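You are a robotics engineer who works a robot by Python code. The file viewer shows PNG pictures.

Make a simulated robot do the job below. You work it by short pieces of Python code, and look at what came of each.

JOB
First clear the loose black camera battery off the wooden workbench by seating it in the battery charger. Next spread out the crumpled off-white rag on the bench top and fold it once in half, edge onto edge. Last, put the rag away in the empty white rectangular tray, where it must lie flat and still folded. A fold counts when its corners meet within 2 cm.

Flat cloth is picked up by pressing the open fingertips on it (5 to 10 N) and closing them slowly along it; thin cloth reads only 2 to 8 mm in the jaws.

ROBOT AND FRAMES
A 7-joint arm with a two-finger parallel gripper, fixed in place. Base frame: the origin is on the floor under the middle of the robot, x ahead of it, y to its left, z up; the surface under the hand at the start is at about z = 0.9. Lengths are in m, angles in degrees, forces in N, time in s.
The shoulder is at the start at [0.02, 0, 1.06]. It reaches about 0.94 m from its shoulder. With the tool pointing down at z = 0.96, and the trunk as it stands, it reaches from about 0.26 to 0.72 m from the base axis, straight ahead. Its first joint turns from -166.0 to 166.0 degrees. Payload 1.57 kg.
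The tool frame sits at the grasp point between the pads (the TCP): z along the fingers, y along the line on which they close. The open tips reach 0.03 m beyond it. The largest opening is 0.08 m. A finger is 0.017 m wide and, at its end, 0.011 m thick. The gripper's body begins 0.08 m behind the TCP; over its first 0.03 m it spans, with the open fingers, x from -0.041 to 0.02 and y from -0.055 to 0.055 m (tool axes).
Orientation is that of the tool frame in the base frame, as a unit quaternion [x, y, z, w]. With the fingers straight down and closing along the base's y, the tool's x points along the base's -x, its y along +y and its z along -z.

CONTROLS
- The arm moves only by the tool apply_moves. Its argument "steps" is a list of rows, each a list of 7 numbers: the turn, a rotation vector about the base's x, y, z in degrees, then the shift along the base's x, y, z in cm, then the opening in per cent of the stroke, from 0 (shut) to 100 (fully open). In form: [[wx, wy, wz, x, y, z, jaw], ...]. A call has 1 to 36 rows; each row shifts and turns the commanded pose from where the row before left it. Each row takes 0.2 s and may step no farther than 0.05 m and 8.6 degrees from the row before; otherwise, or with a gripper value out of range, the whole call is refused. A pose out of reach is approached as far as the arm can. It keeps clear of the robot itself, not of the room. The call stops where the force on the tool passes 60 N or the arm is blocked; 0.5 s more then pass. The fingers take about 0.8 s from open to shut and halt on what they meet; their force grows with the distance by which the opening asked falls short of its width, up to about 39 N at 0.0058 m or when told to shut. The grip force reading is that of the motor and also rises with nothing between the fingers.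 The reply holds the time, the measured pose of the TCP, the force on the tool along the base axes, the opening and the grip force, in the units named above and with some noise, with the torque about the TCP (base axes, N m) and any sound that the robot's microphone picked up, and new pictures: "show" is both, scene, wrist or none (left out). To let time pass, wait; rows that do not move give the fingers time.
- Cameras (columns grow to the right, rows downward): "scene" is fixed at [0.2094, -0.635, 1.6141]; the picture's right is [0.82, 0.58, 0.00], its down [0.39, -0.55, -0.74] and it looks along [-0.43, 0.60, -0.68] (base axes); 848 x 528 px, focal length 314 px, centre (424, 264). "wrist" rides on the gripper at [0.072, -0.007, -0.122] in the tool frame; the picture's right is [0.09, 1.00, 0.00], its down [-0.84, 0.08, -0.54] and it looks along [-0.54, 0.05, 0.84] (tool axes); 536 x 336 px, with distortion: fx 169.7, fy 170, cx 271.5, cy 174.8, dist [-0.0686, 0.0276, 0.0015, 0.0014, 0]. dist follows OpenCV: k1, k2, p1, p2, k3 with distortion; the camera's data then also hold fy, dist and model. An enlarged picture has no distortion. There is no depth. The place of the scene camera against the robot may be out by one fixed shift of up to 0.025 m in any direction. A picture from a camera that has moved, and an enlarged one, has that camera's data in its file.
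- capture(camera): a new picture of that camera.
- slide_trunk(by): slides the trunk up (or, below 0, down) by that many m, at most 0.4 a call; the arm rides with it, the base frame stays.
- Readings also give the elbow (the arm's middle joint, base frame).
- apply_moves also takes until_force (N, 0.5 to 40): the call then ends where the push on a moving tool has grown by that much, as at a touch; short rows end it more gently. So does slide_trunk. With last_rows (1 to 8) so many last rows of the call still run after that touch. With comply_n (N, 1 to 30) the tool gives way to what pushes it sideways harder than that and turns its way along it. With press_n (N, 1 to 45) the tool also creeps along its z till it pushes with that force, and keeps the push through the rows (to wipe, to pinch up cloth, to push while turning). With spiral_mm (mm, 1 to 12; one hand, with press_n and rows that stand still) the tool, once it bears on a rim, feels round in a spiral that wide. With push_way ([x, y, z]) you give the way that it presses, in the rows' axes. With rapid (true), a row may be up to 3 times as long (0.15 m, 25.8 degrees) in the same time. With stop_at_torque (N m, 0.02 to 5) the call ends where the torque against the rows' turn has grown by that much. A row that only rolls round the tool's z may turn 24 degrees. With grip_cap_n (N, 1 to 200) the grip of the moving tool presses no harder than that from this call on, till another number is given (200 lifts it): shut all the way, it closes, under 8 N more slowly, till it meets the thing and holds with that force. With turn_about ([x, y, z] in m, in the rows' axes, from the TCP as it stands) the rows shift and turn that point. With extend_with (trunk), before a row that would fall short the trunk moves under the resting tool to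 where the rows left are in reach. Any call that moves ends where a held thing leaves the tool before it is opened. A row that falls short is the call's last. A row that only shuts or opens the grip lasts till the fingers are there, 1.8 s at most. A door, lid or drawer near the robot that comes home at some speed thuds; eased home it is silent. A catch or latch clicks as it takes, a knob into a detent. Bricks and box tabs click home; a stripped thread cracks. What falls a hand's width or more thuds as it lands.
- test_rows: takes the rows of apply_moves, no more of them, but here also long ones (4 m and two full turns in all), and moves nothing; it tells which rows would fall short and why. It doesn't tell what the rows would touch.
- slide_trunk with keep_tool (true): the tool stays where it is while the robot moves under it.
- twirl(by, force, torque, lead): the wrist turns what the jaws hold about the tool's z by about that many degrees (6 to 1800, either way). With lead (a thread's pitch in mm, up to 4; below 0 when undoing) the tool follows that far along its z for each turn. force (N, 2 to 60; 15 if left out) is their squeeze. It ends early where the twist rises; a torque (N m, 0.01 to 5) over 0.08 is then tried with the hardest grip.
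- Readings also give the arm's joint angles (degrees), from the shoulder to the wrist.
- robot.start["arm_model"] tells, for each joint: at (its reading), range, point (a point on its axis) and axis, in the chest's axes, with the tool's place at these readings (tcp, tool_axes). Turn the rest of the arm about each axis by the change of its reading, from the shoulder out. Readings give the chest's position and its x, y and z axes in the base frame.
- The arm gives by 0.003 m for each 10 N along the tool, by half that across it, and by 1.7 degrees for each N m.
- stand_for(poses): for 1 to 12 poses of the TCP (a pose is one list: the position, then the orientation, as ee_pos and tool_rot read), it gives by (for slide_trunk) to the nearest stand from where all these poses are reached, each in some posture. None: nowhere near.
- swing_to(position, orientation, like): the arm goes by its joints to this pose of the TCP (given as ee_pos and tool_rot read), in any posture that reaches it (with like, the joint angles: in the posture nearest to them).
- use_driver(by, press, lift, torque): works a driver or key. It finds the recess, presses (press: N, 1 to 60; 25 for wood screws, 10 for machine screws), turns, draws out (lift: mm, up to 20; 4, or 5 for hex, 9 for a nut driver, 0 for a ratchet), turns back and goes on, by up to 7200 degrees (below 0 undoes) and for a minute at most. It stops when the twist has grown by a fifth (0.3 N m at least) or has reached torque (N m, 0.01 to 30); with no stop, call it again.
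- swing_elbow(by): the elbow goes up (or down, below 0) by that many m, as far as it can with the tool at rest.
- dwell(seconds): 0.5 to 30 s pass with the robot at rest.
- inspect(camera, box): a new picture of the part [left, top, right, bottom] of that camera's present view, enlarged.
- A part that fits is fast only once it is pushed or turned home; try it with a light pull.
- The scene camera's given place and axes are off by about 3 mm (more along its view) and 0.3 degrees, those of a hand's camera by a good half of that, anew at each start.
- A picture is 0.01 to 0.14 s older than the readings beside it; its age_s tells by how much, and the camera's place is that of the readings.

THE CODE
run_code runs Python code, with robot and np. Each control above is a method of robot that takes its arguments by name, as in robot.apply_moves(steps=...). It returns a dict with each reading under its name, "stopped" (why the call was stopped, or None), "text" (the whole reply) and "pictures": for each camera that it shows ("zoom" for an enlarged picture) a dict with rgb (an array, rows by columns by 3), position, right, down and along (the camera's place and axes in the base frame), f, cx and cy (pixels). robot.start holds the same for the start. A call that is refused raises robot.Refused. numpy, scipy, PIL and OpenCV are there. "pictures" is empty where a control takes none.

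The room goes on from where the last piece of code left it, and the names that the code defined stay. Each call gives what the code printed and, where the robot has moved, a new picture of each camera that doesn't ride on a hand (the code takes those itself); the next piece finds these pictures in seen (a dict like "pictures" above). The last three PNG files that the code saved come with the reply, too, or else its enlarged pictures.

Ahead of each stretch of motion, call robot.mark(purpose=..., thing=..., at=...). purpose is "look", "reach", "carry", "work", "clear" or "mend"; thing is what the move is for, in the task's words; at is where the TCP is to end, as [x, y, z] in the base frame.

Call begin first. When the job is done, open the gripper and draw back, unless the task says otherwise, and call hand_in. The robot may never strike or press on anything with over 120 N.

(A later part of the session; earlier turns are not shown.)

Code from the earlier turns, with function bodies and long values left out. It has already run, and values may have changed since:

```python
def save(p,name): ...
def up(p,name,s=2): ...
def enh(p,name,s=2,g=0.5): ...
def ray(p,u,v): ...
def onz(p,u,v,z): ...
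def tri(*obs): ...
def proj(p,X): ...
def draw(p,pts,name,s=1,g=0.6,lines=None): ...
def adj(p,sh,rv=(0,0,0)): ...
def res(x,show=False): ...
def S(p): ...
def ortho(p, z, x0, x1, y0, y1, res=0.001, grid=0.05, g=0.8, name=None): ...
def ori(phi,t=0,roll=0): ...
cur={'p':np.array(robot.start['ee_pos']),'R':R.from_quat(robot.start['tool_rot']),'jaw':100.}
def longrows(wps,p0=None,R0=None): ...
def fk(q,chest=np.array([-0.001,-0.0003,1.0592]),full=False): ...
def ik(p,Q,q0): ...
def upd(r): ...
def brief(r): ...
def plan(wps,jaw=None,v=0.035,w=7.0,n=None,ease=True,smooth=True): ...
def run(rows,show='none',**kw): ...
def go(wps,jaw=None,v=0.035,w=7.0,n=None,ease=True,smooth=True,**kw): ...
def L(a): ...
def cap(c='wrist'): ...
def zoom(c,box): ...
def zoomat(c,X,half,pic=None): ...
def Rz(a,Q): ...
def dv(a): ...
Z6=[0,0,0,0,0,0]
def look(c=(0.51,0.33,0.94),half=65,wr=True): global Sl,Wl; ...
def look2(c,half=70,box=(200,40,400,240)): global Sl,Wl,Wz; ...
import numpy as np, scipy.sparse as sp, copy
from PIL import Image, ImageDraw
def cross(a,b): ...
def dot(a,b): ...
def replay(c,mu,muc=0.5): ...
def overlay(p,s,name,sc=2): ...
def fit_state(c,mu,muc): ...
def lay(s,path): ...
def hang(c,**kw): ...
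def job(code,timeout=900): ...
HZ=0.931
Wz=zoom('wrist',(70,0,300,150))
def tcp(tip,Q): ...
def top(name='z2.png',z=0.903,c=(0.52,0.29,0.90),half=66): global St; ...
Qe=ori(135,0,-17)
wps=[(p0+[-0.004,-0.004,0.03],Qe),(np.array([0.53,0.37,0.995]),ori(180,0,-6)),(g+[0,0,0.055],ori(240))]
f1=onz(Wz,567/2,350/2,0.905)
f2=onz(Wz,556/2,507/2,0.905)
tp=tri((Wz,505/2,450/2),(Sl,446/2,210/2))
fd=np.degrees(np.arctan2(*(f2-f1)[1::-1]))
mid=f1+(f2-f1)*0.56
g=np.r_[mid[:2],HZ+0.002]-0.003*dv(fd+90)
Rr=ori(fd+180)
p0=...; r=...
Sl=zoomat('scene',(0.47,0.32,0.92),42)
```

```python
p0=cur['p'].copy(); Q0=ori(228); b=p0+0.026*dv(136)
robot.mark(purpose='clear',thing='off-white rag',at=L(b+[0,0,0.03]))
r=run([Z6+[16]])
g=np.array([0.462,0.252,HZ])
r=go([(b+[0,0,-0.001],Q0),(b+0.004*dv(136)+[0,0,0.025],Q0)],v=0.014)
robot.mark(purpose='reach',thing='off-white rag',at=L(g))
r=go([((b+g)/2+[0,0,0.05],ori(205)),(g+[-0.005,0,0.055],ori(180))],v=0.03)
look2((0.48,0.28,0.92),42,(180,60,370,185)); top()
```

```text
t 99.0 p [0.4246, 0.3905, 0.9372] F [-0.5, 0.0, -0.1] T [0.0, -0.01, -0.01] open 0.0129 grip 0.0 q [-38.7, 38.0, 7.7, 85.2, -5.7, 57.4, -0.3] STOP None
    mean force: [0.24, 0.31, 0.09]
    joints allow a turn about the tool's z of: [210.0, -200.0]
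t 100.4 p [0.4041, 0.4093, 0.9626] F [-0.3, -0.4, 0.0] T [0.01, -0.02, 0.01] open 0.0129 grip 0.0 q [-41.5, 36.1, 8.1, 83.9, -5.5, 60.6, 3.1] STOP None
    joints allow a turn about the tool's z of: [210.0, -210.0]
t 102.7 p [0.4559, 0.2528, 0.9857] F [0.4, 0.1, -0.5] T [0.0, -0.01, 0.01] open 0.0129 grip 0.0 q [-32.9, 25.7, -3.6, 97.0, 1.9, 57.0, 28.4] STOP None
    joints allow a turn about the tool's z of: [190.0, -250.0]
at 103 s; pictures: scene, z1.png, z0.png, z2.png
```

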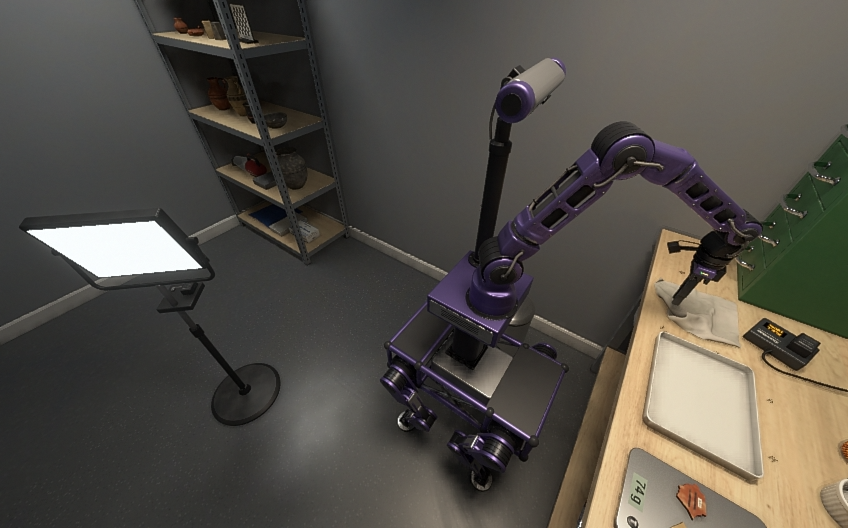

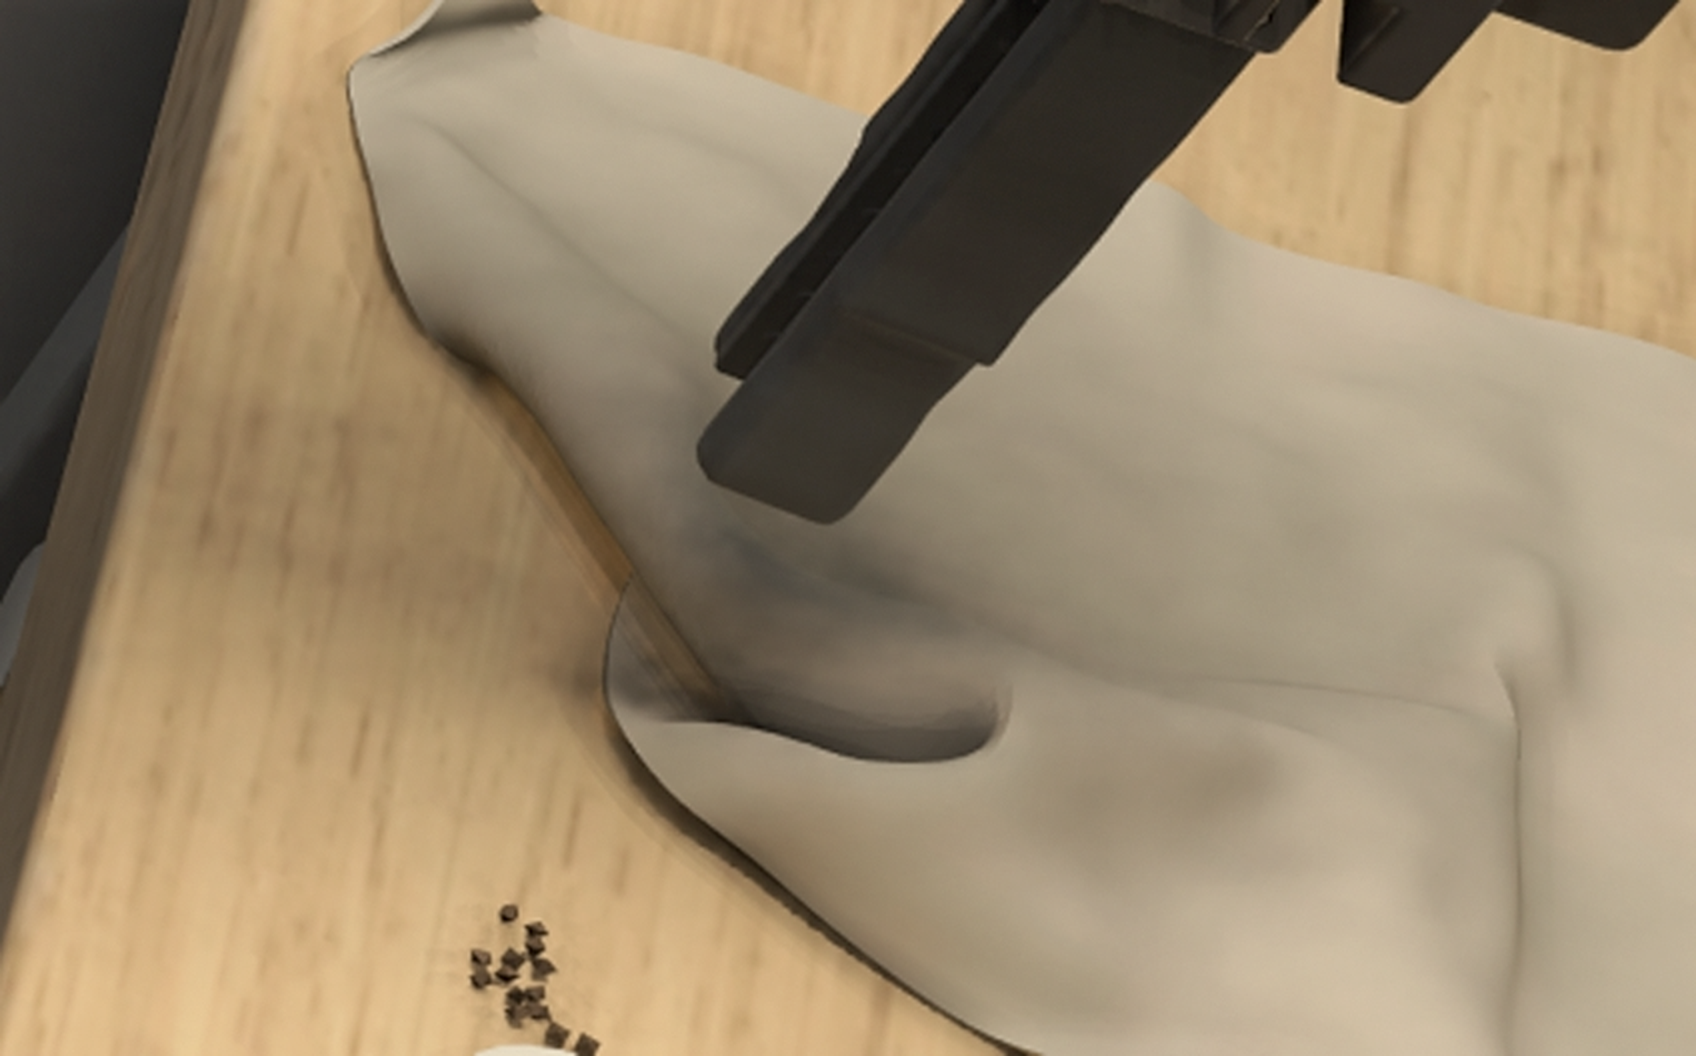

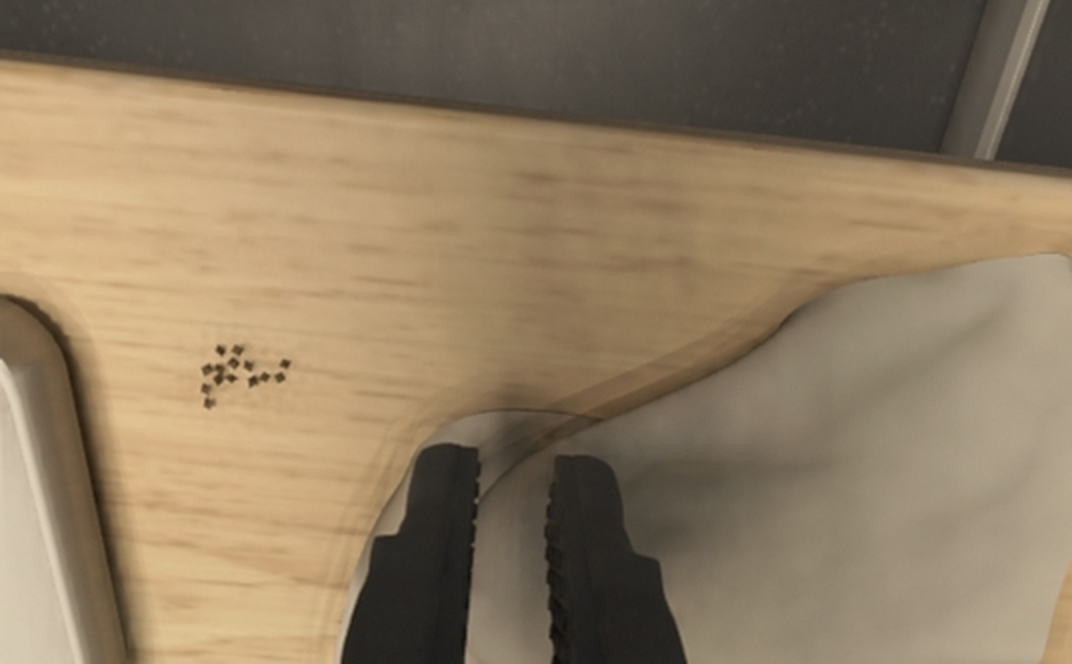

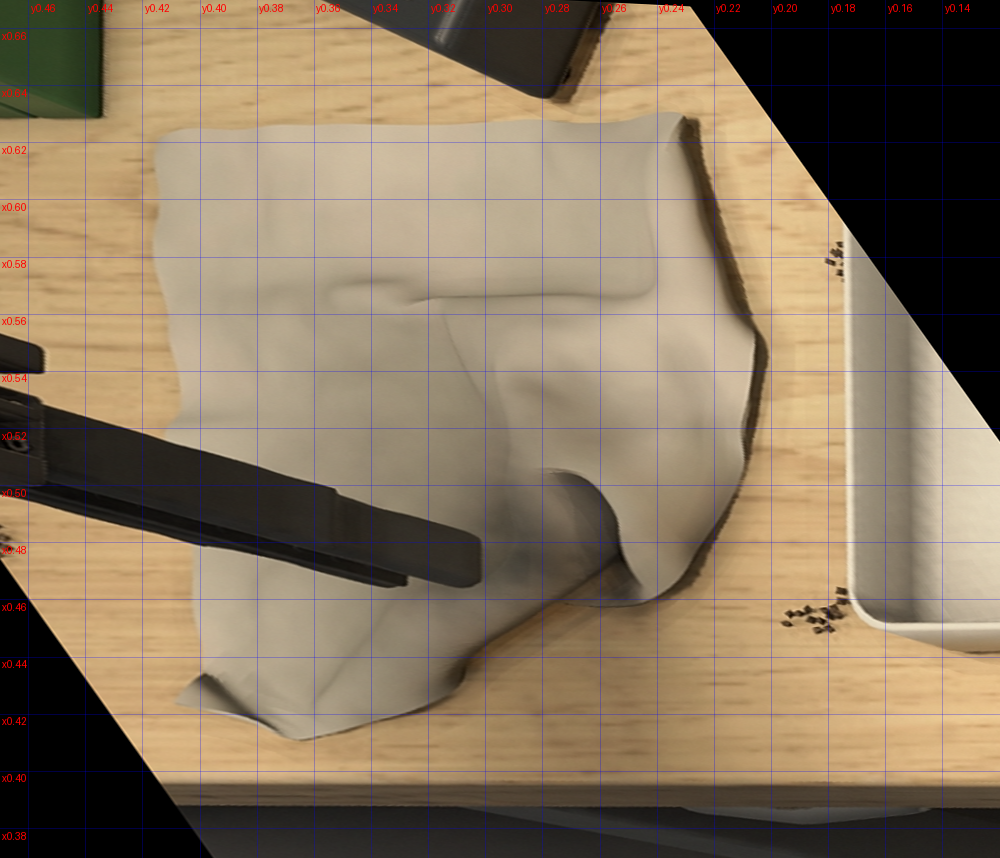

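```python
for uv in [(603,420),(520,409),(440,430),(400,480)]: print(onz(Wz,uv[0]/2,uv[1]/2,0.903))
for uv in [(560,440),(485,492)]: print('ridge',onz(Wz,uv[0]/2,uv[1]/2,0.912))
g=np.array([0.4605,0.2465,HZ]); Rr=ori(203)
robot.mark(purpose='reach',thing='off-white rag',at=L(g))
r=go([(g+[-0.002,-0.002,0.025],ori(200)),(g+[0,0,0.007],Rr)],jaw=0,v=0.016)
r=run([[0,0,0,0,0,-0.2,0]]*6,until_force=3)
look2((0.46,0.25,0.91),25,(200,90,340,185))
```

```text
[0.4587 0.2731 0.903 ]
[0.4578 0.2526 0.903 ]
[0.465  0.2335 0.903 ]
[0.4793 0.224  0.903 ]
ridge [0.4613 0.2624 0.912 ]
ridge [0.4764 0.2457 0.912 ]
t 104.2 p [0.4615, 0.246, 0.9396] F [0.3, 0.3, 0.4] T [0.03, 0.02, 0.02] open 0.0 grip 30.4 q [-29.7, 29.8, -0.9, 99.1, 0.7, 51.2, 5.7] STOP None
    joints allow a turn about the tool's z of: [210.0, -220.0]
t 105.8 p [0.4615, 0.2445, 0.9321] F [0.5, -1.1, 0.9] T [0.02, -0.03, -0.04] open 0.0 grip 29.9 q [-29.7, 30.3, -0.8, 99.5, 0.6, 50.2, 5.7] STOP stopped in row 6: the force on the tool changed by as much as was asked; the commanded pose now lies on the row's line, as far along as the tool got
    joints allow a turn about the tool's z of: [210.0, -220.0]
    stopped in row 6: the force on the tool changed by as much as was asked; the commanded pose now lies on the row's line, as far along as the tool got
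at 106 s; pictures: scene, z1.png, z0.png
```

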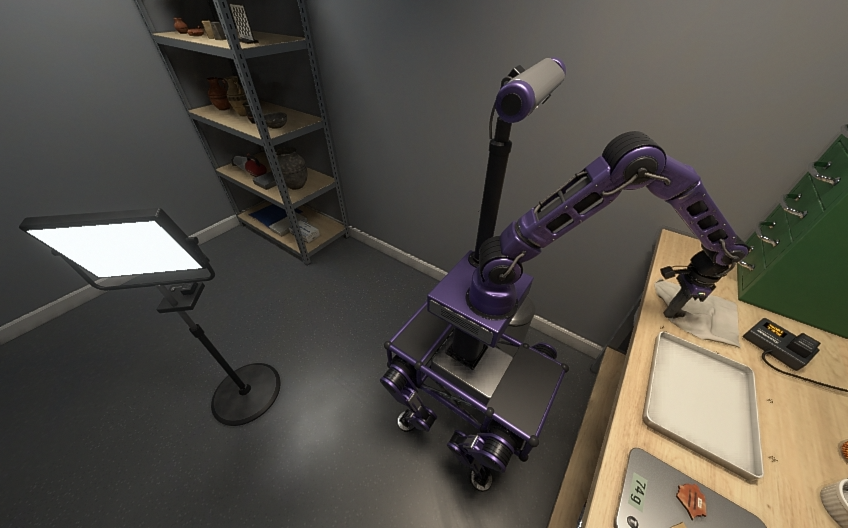

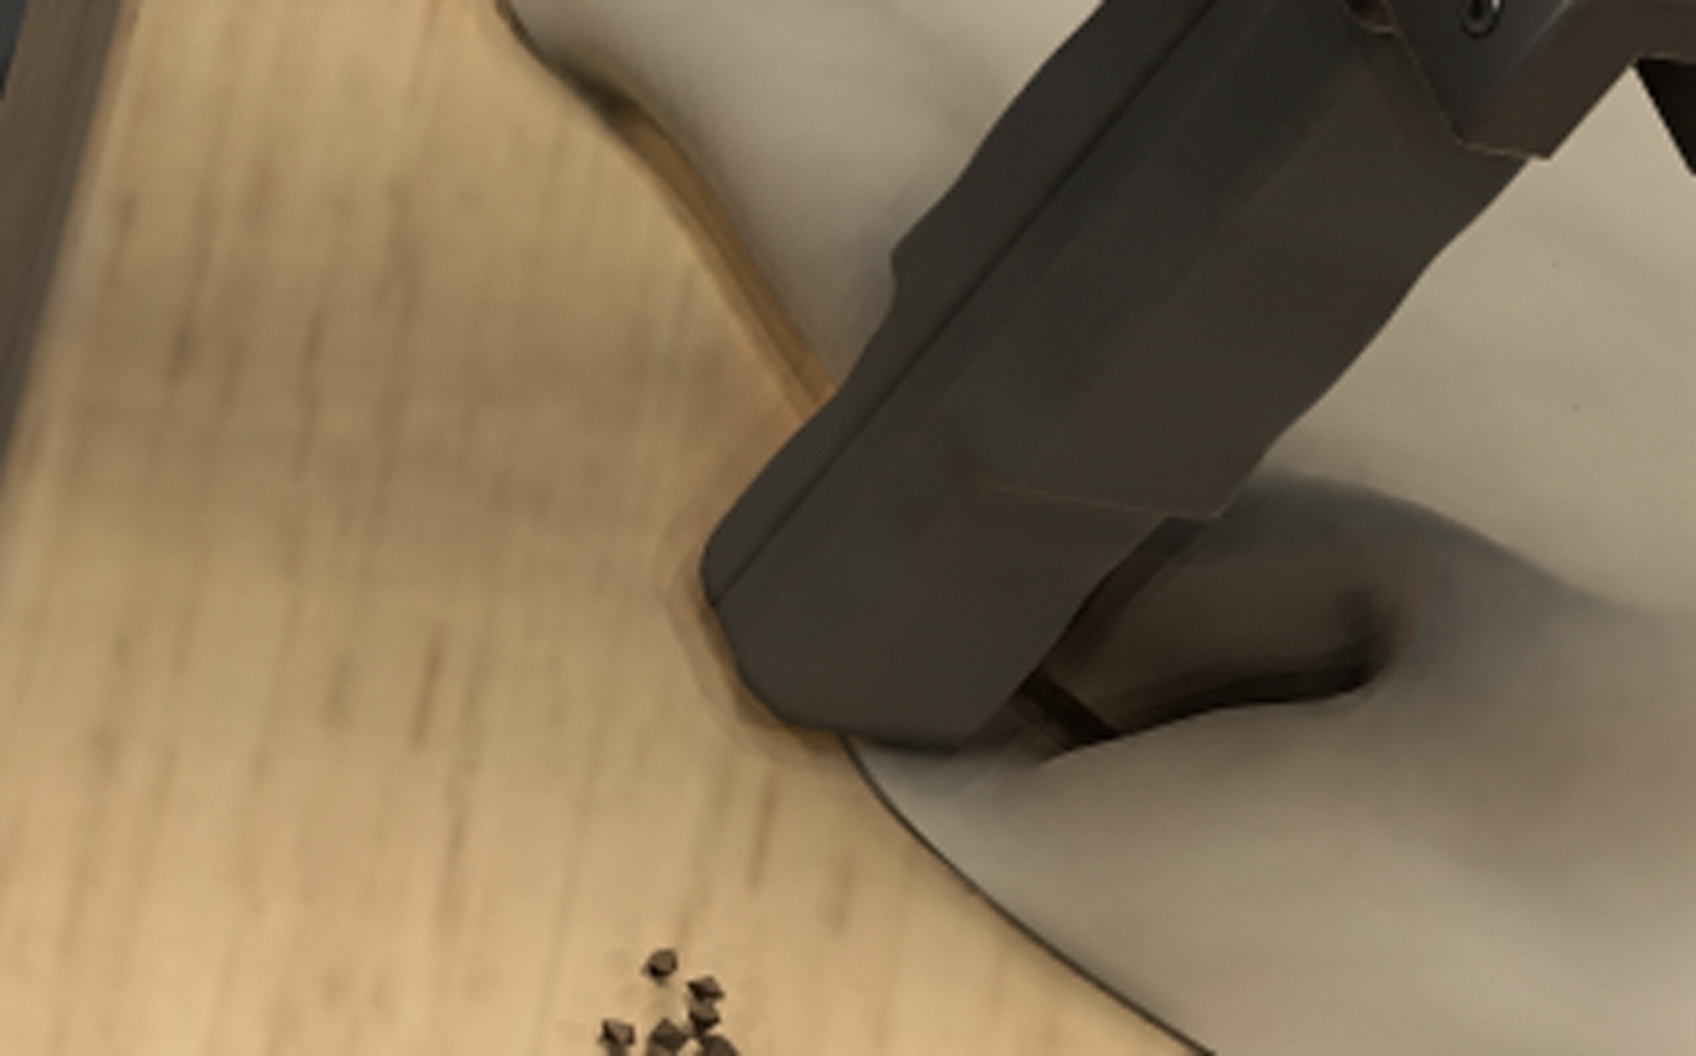

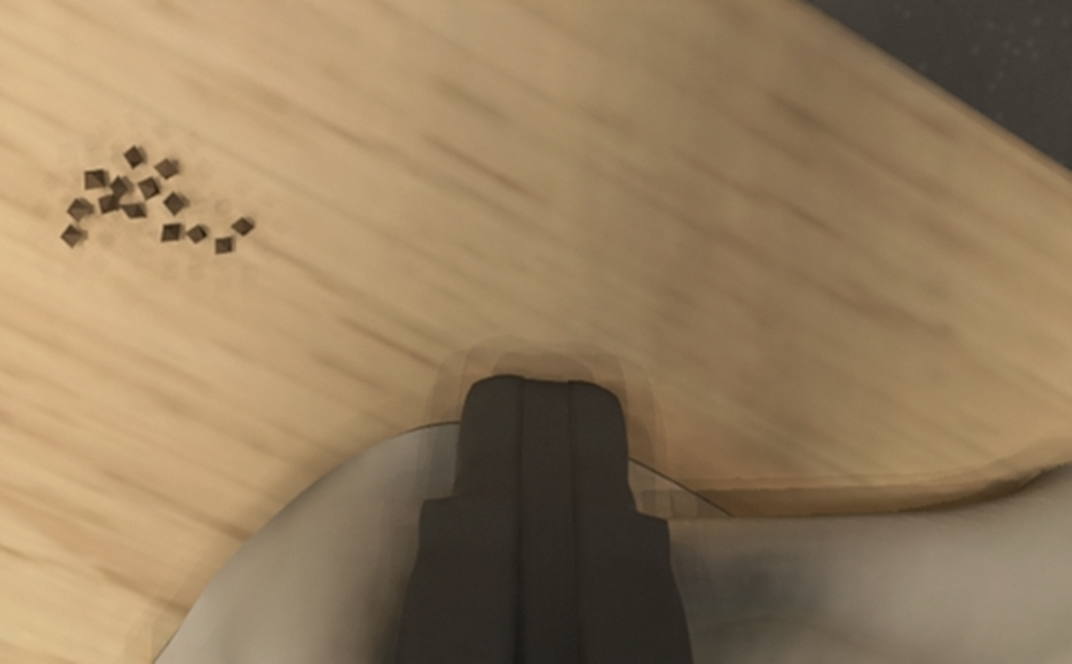

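```python
p0=cur['p'].copy(); e=np.array([0.440,0.207,p0[2]])
robot.mark(purpose='work',thing='off-white rag',at=L(e))
rows=plan([(e,ori(203+62))],v=0.008,w=7.5)
r=run(rows,press_n=5)
look2((0.47,0.25,0.91),40,(160,60,380,230)); top()
```

```text
t 108.3 p [0.4386, 0.2085, 0.9312] F [0.9, 0.6, 6.2] T [0.04, -0.01, 0.0] open 0.0 grip 30.1 q [-15.5, 26.0, 13.4, 107.8, -8.1, 46.7, -51.8] STOP None
    joints allow a turn about the tool's z of: [280.0, -160.0]
at 108 s; pictures: scene, z1.png, z0.png, z2.png
```

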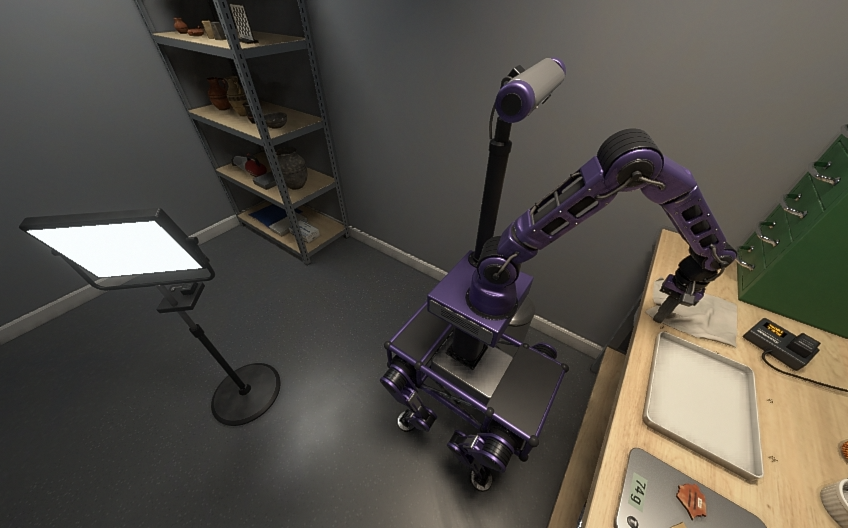

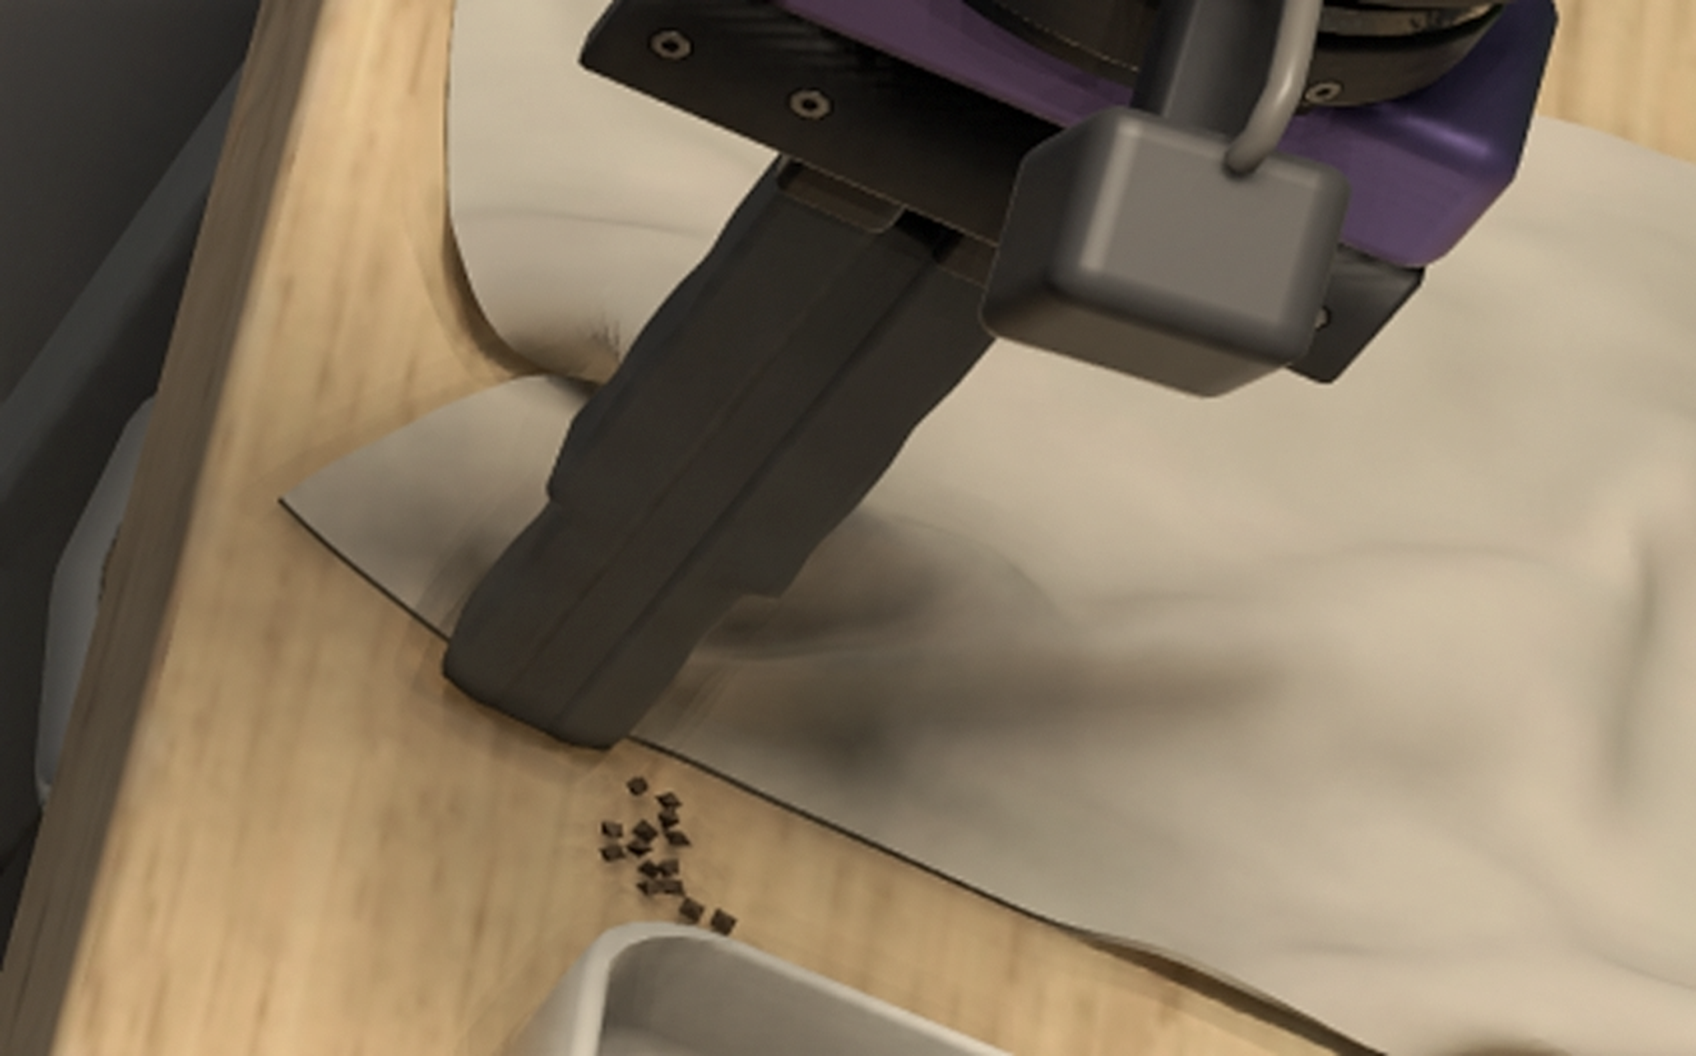

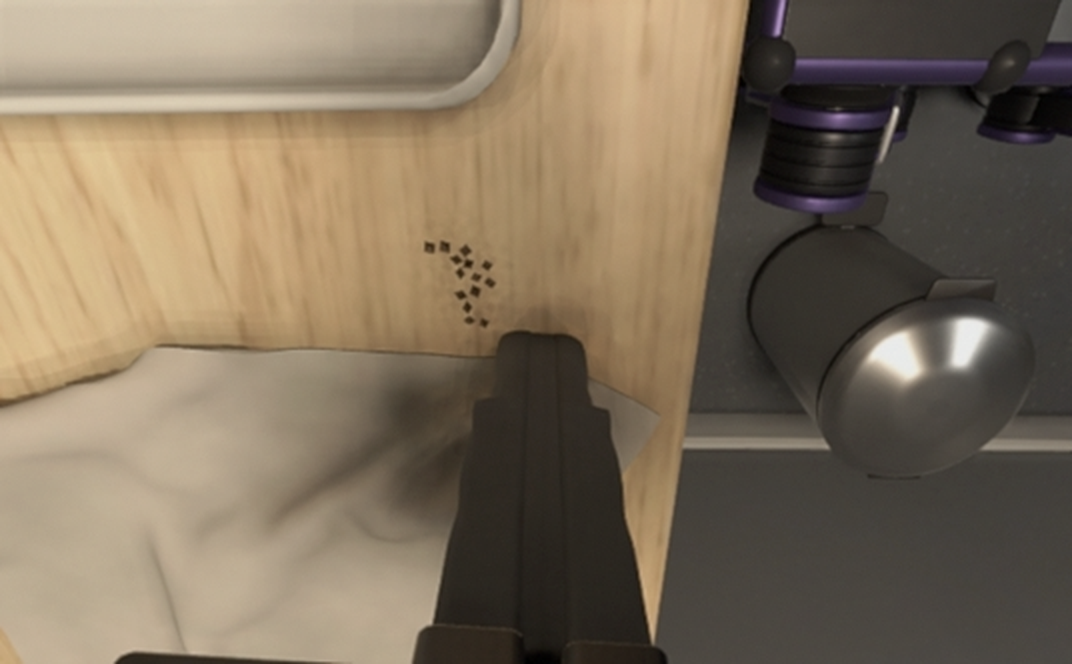

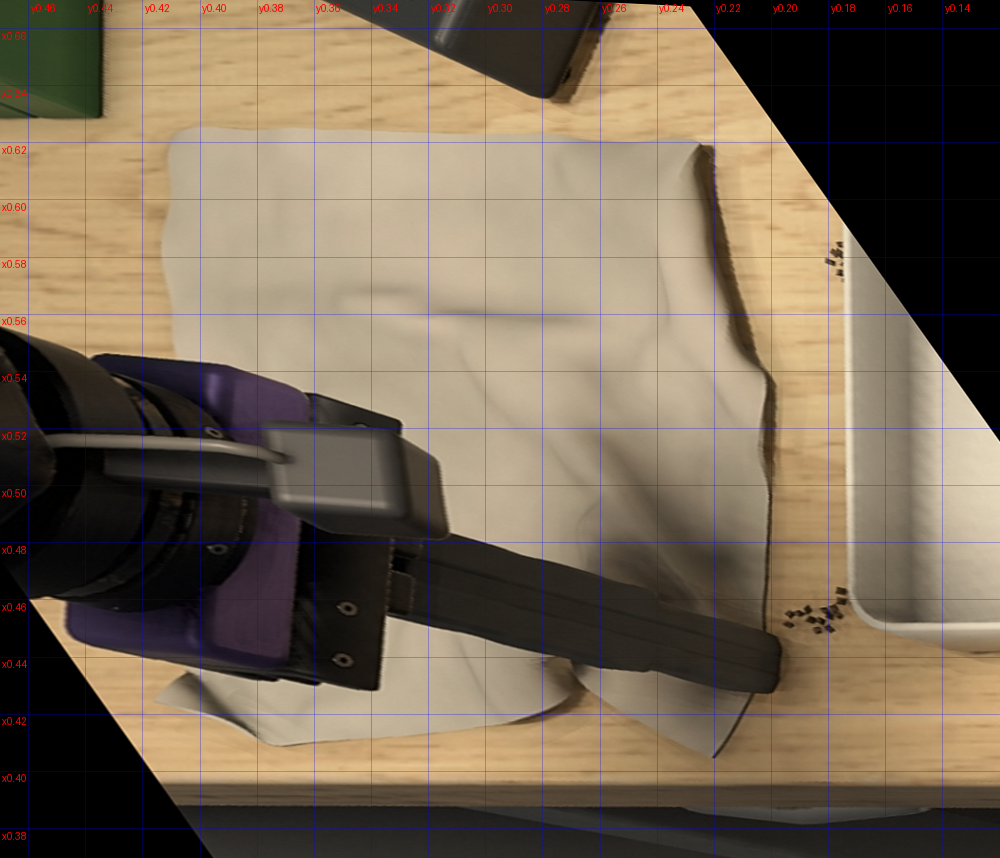

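```python
p0=cur['p'].copy(); e=np.array([0.438,0.195,p0[2]])
robot.mark(purpose='work',thing='off-white rag',at=L(e))
rows=plan([(e,ori(298))],v=0.008,w=7.5)
r=run(rows,press_n=5)
look2((0.47,0.27,0.91),45,(100,60,400,260)); top()
```

```text
t 110.1 p [0.4387, 0.1942, 0.9319] F [0.8, 0.4, 4.7] T [0.0, 0.0, -0.01] open 0.0 grip 30.5 q [-8.0, 26.2, 20.9, 108.9, -12.6, 47.1, -82.6] STOP None
    joints allow a turn about the tool's z of: [310.0, -130.0]
at 110 s; pictures: scene, z1.png, z0.png, z2.png
```

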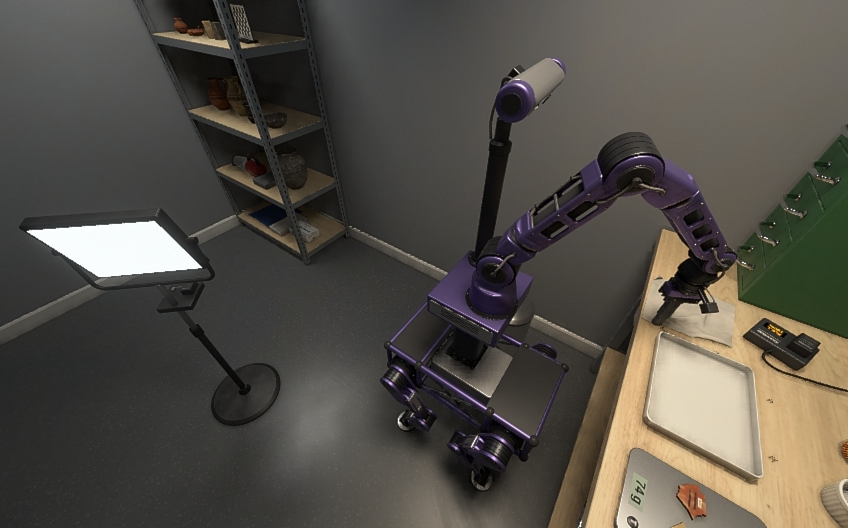

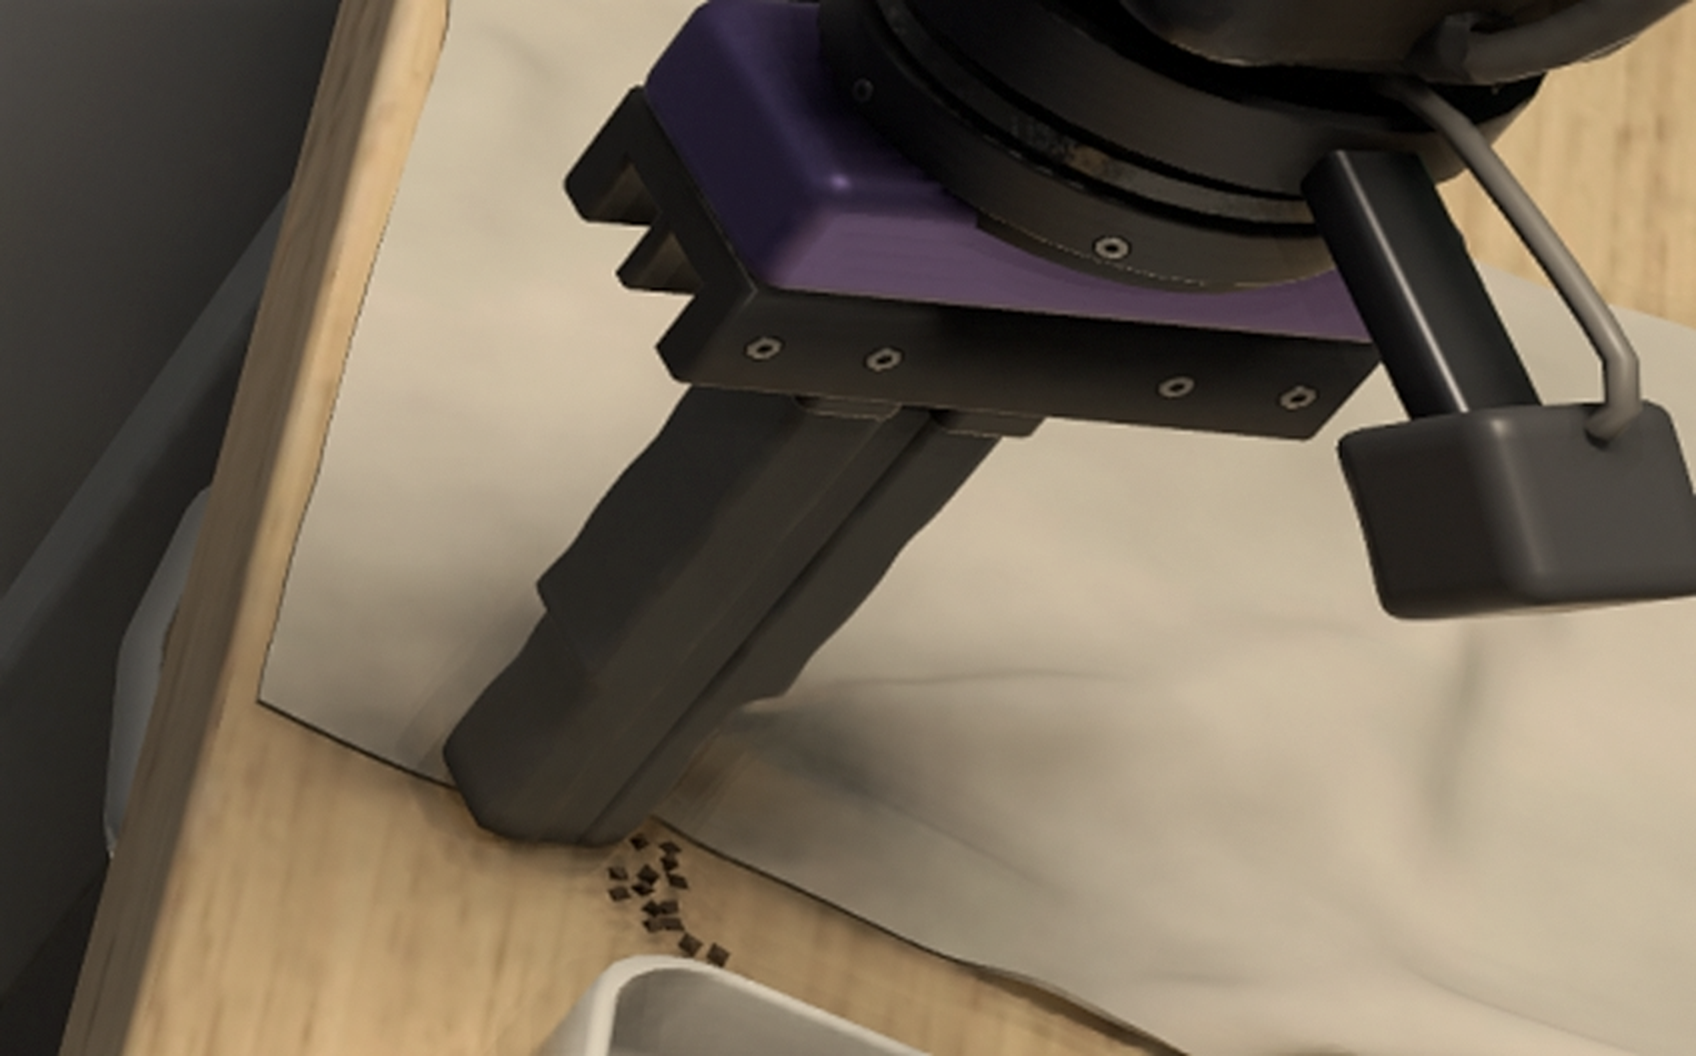

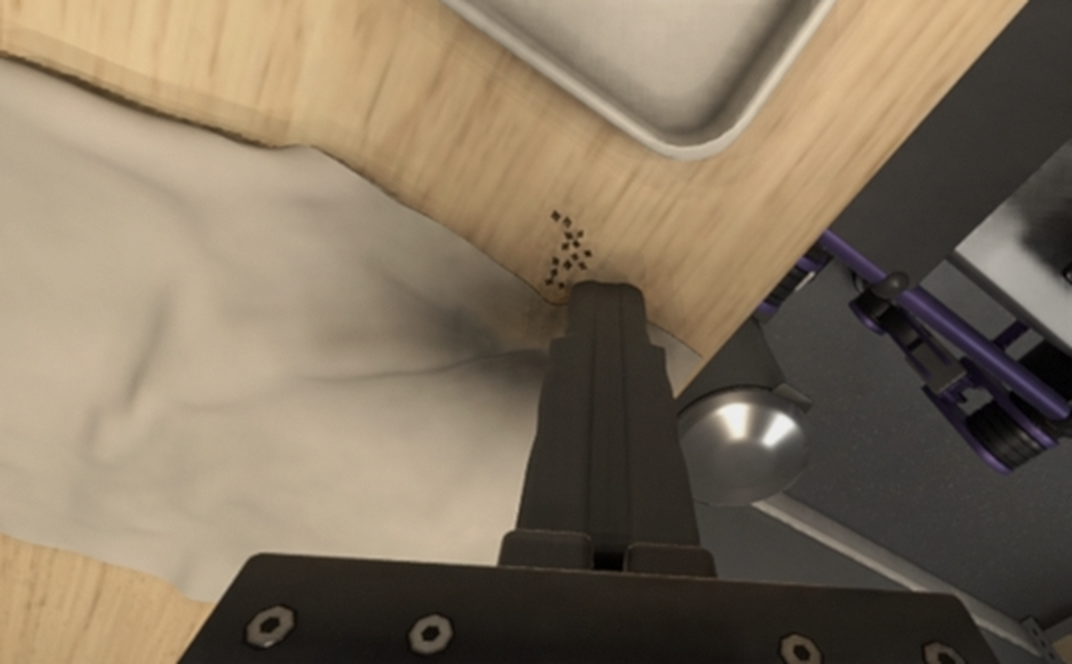

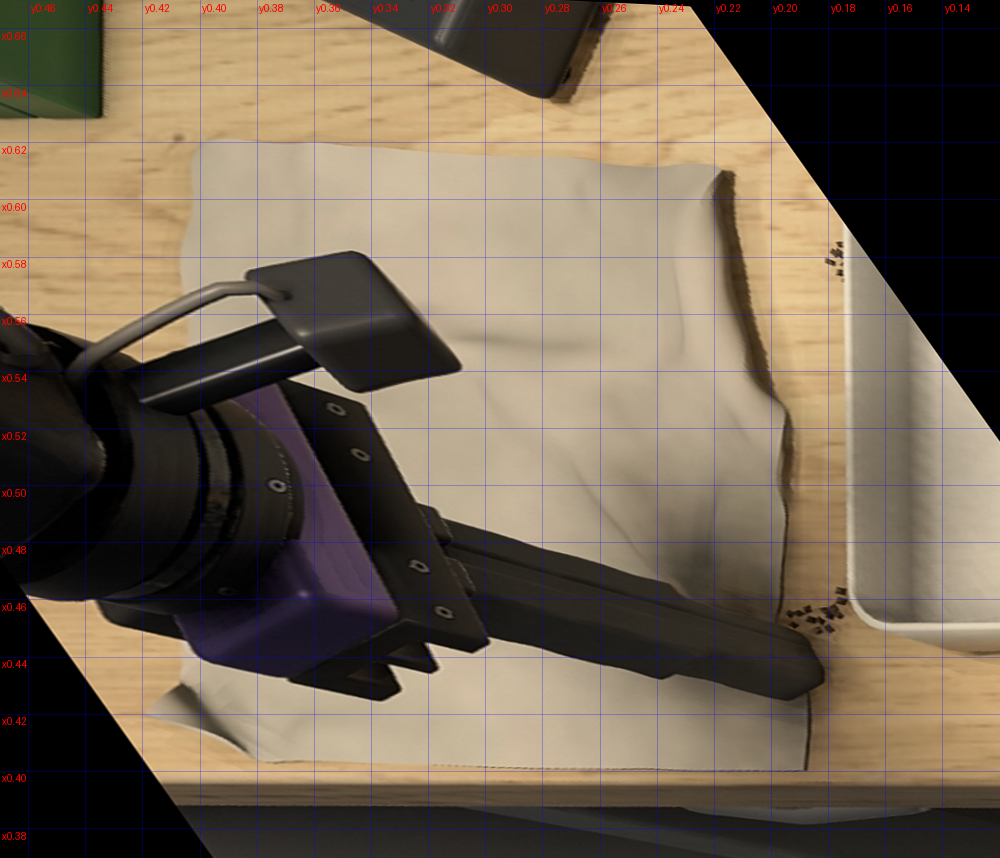

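```python
A=zoomat('scene',(0.575,0.205,0.905),20); enh(A,'z0.png',1,0.6); SC4=A
ims=[zoomat('scene',(0.415,0.395,0.905),14),zoomat('scene',(0.61,0.395,0.905),14)]
I=Image.new('RGB',(1696,528)); [I.paste(Image.fromarray(p['rgb']),(848*i,0)) for i,p in enumerate(ims)]; I.save('z1.png')
Wl=cap(); WC4=zoomat('wrist',(0.575,0.21,0.905),70,Wl); enh(WC4,'z2.png',2,0.7)
```

```text
at 110 s; pictures: z0.png, z1.png, z2.png
```

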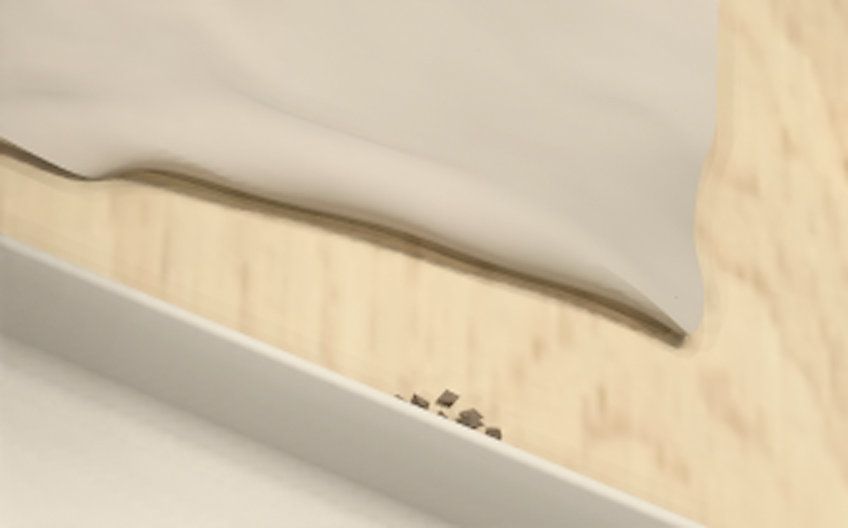

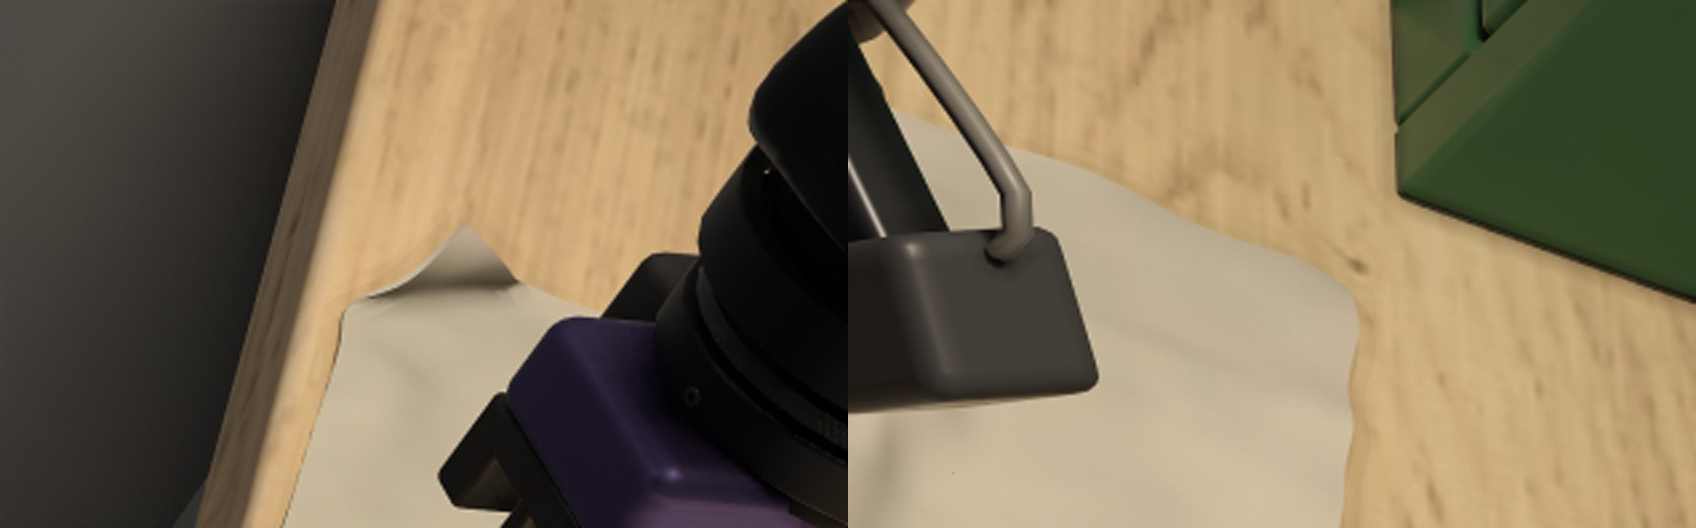

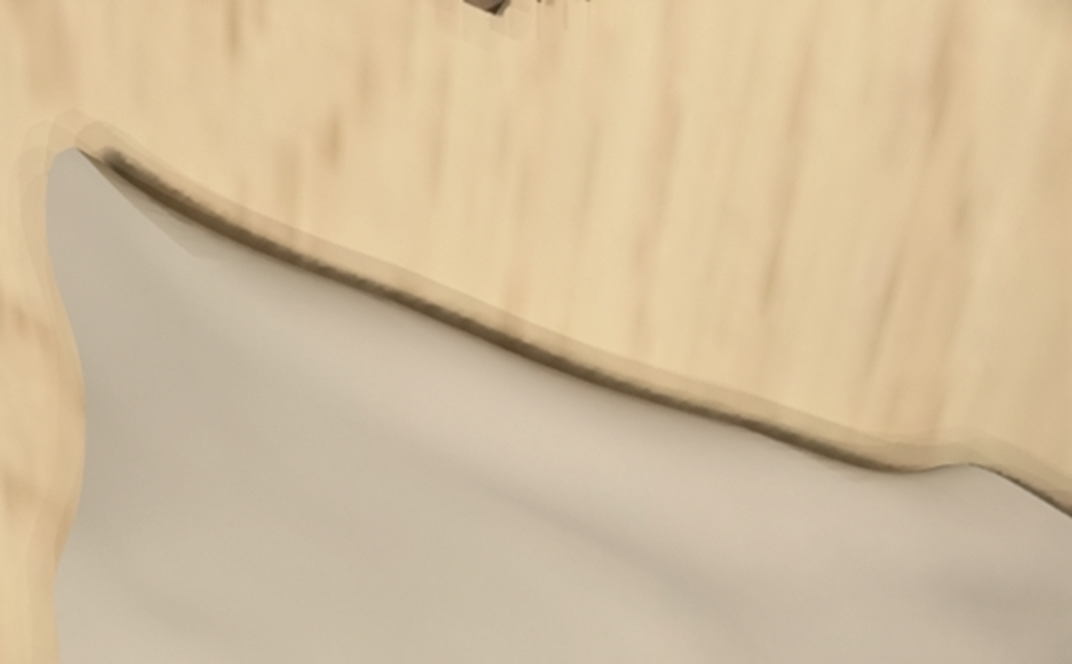

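```python
p0=cur['p'].copy(); m1=np.array([0.417,0.394,HZ]); Q0=ori(240)
robot.mark(purpose='reach',thing='off-white rag',at=L(m1-0.024*dv(135)+[0,0,0.012]))
r=go([(p0+[0,0.002,0.022],ori(296)),((p0+m1)/2+[0.005,0,0.04],ori(268)),(m1-0.03*dv(135)+[0,0,0.03],Q0)],v=0.032,w=7.5)
look2((0.42,0.39,0.91),22,(180,80,360,190)); top()
```

```text
t 113.0 p [0.4379, 0.3743, 0.958] F [-0.6, -0.4, 0.8] T [-0.04, 0.0, 0.05] open 0.0 grip 30.1 q [-34.3, 36.6, 11.0, 84.3, -7.4, 60.0, -13.1] STOP None
    joints allow a turn about the tool's z of: [230.0, -190.0]
at 113 s; pictures: scene, z1.png, z0.png, z2.png
```

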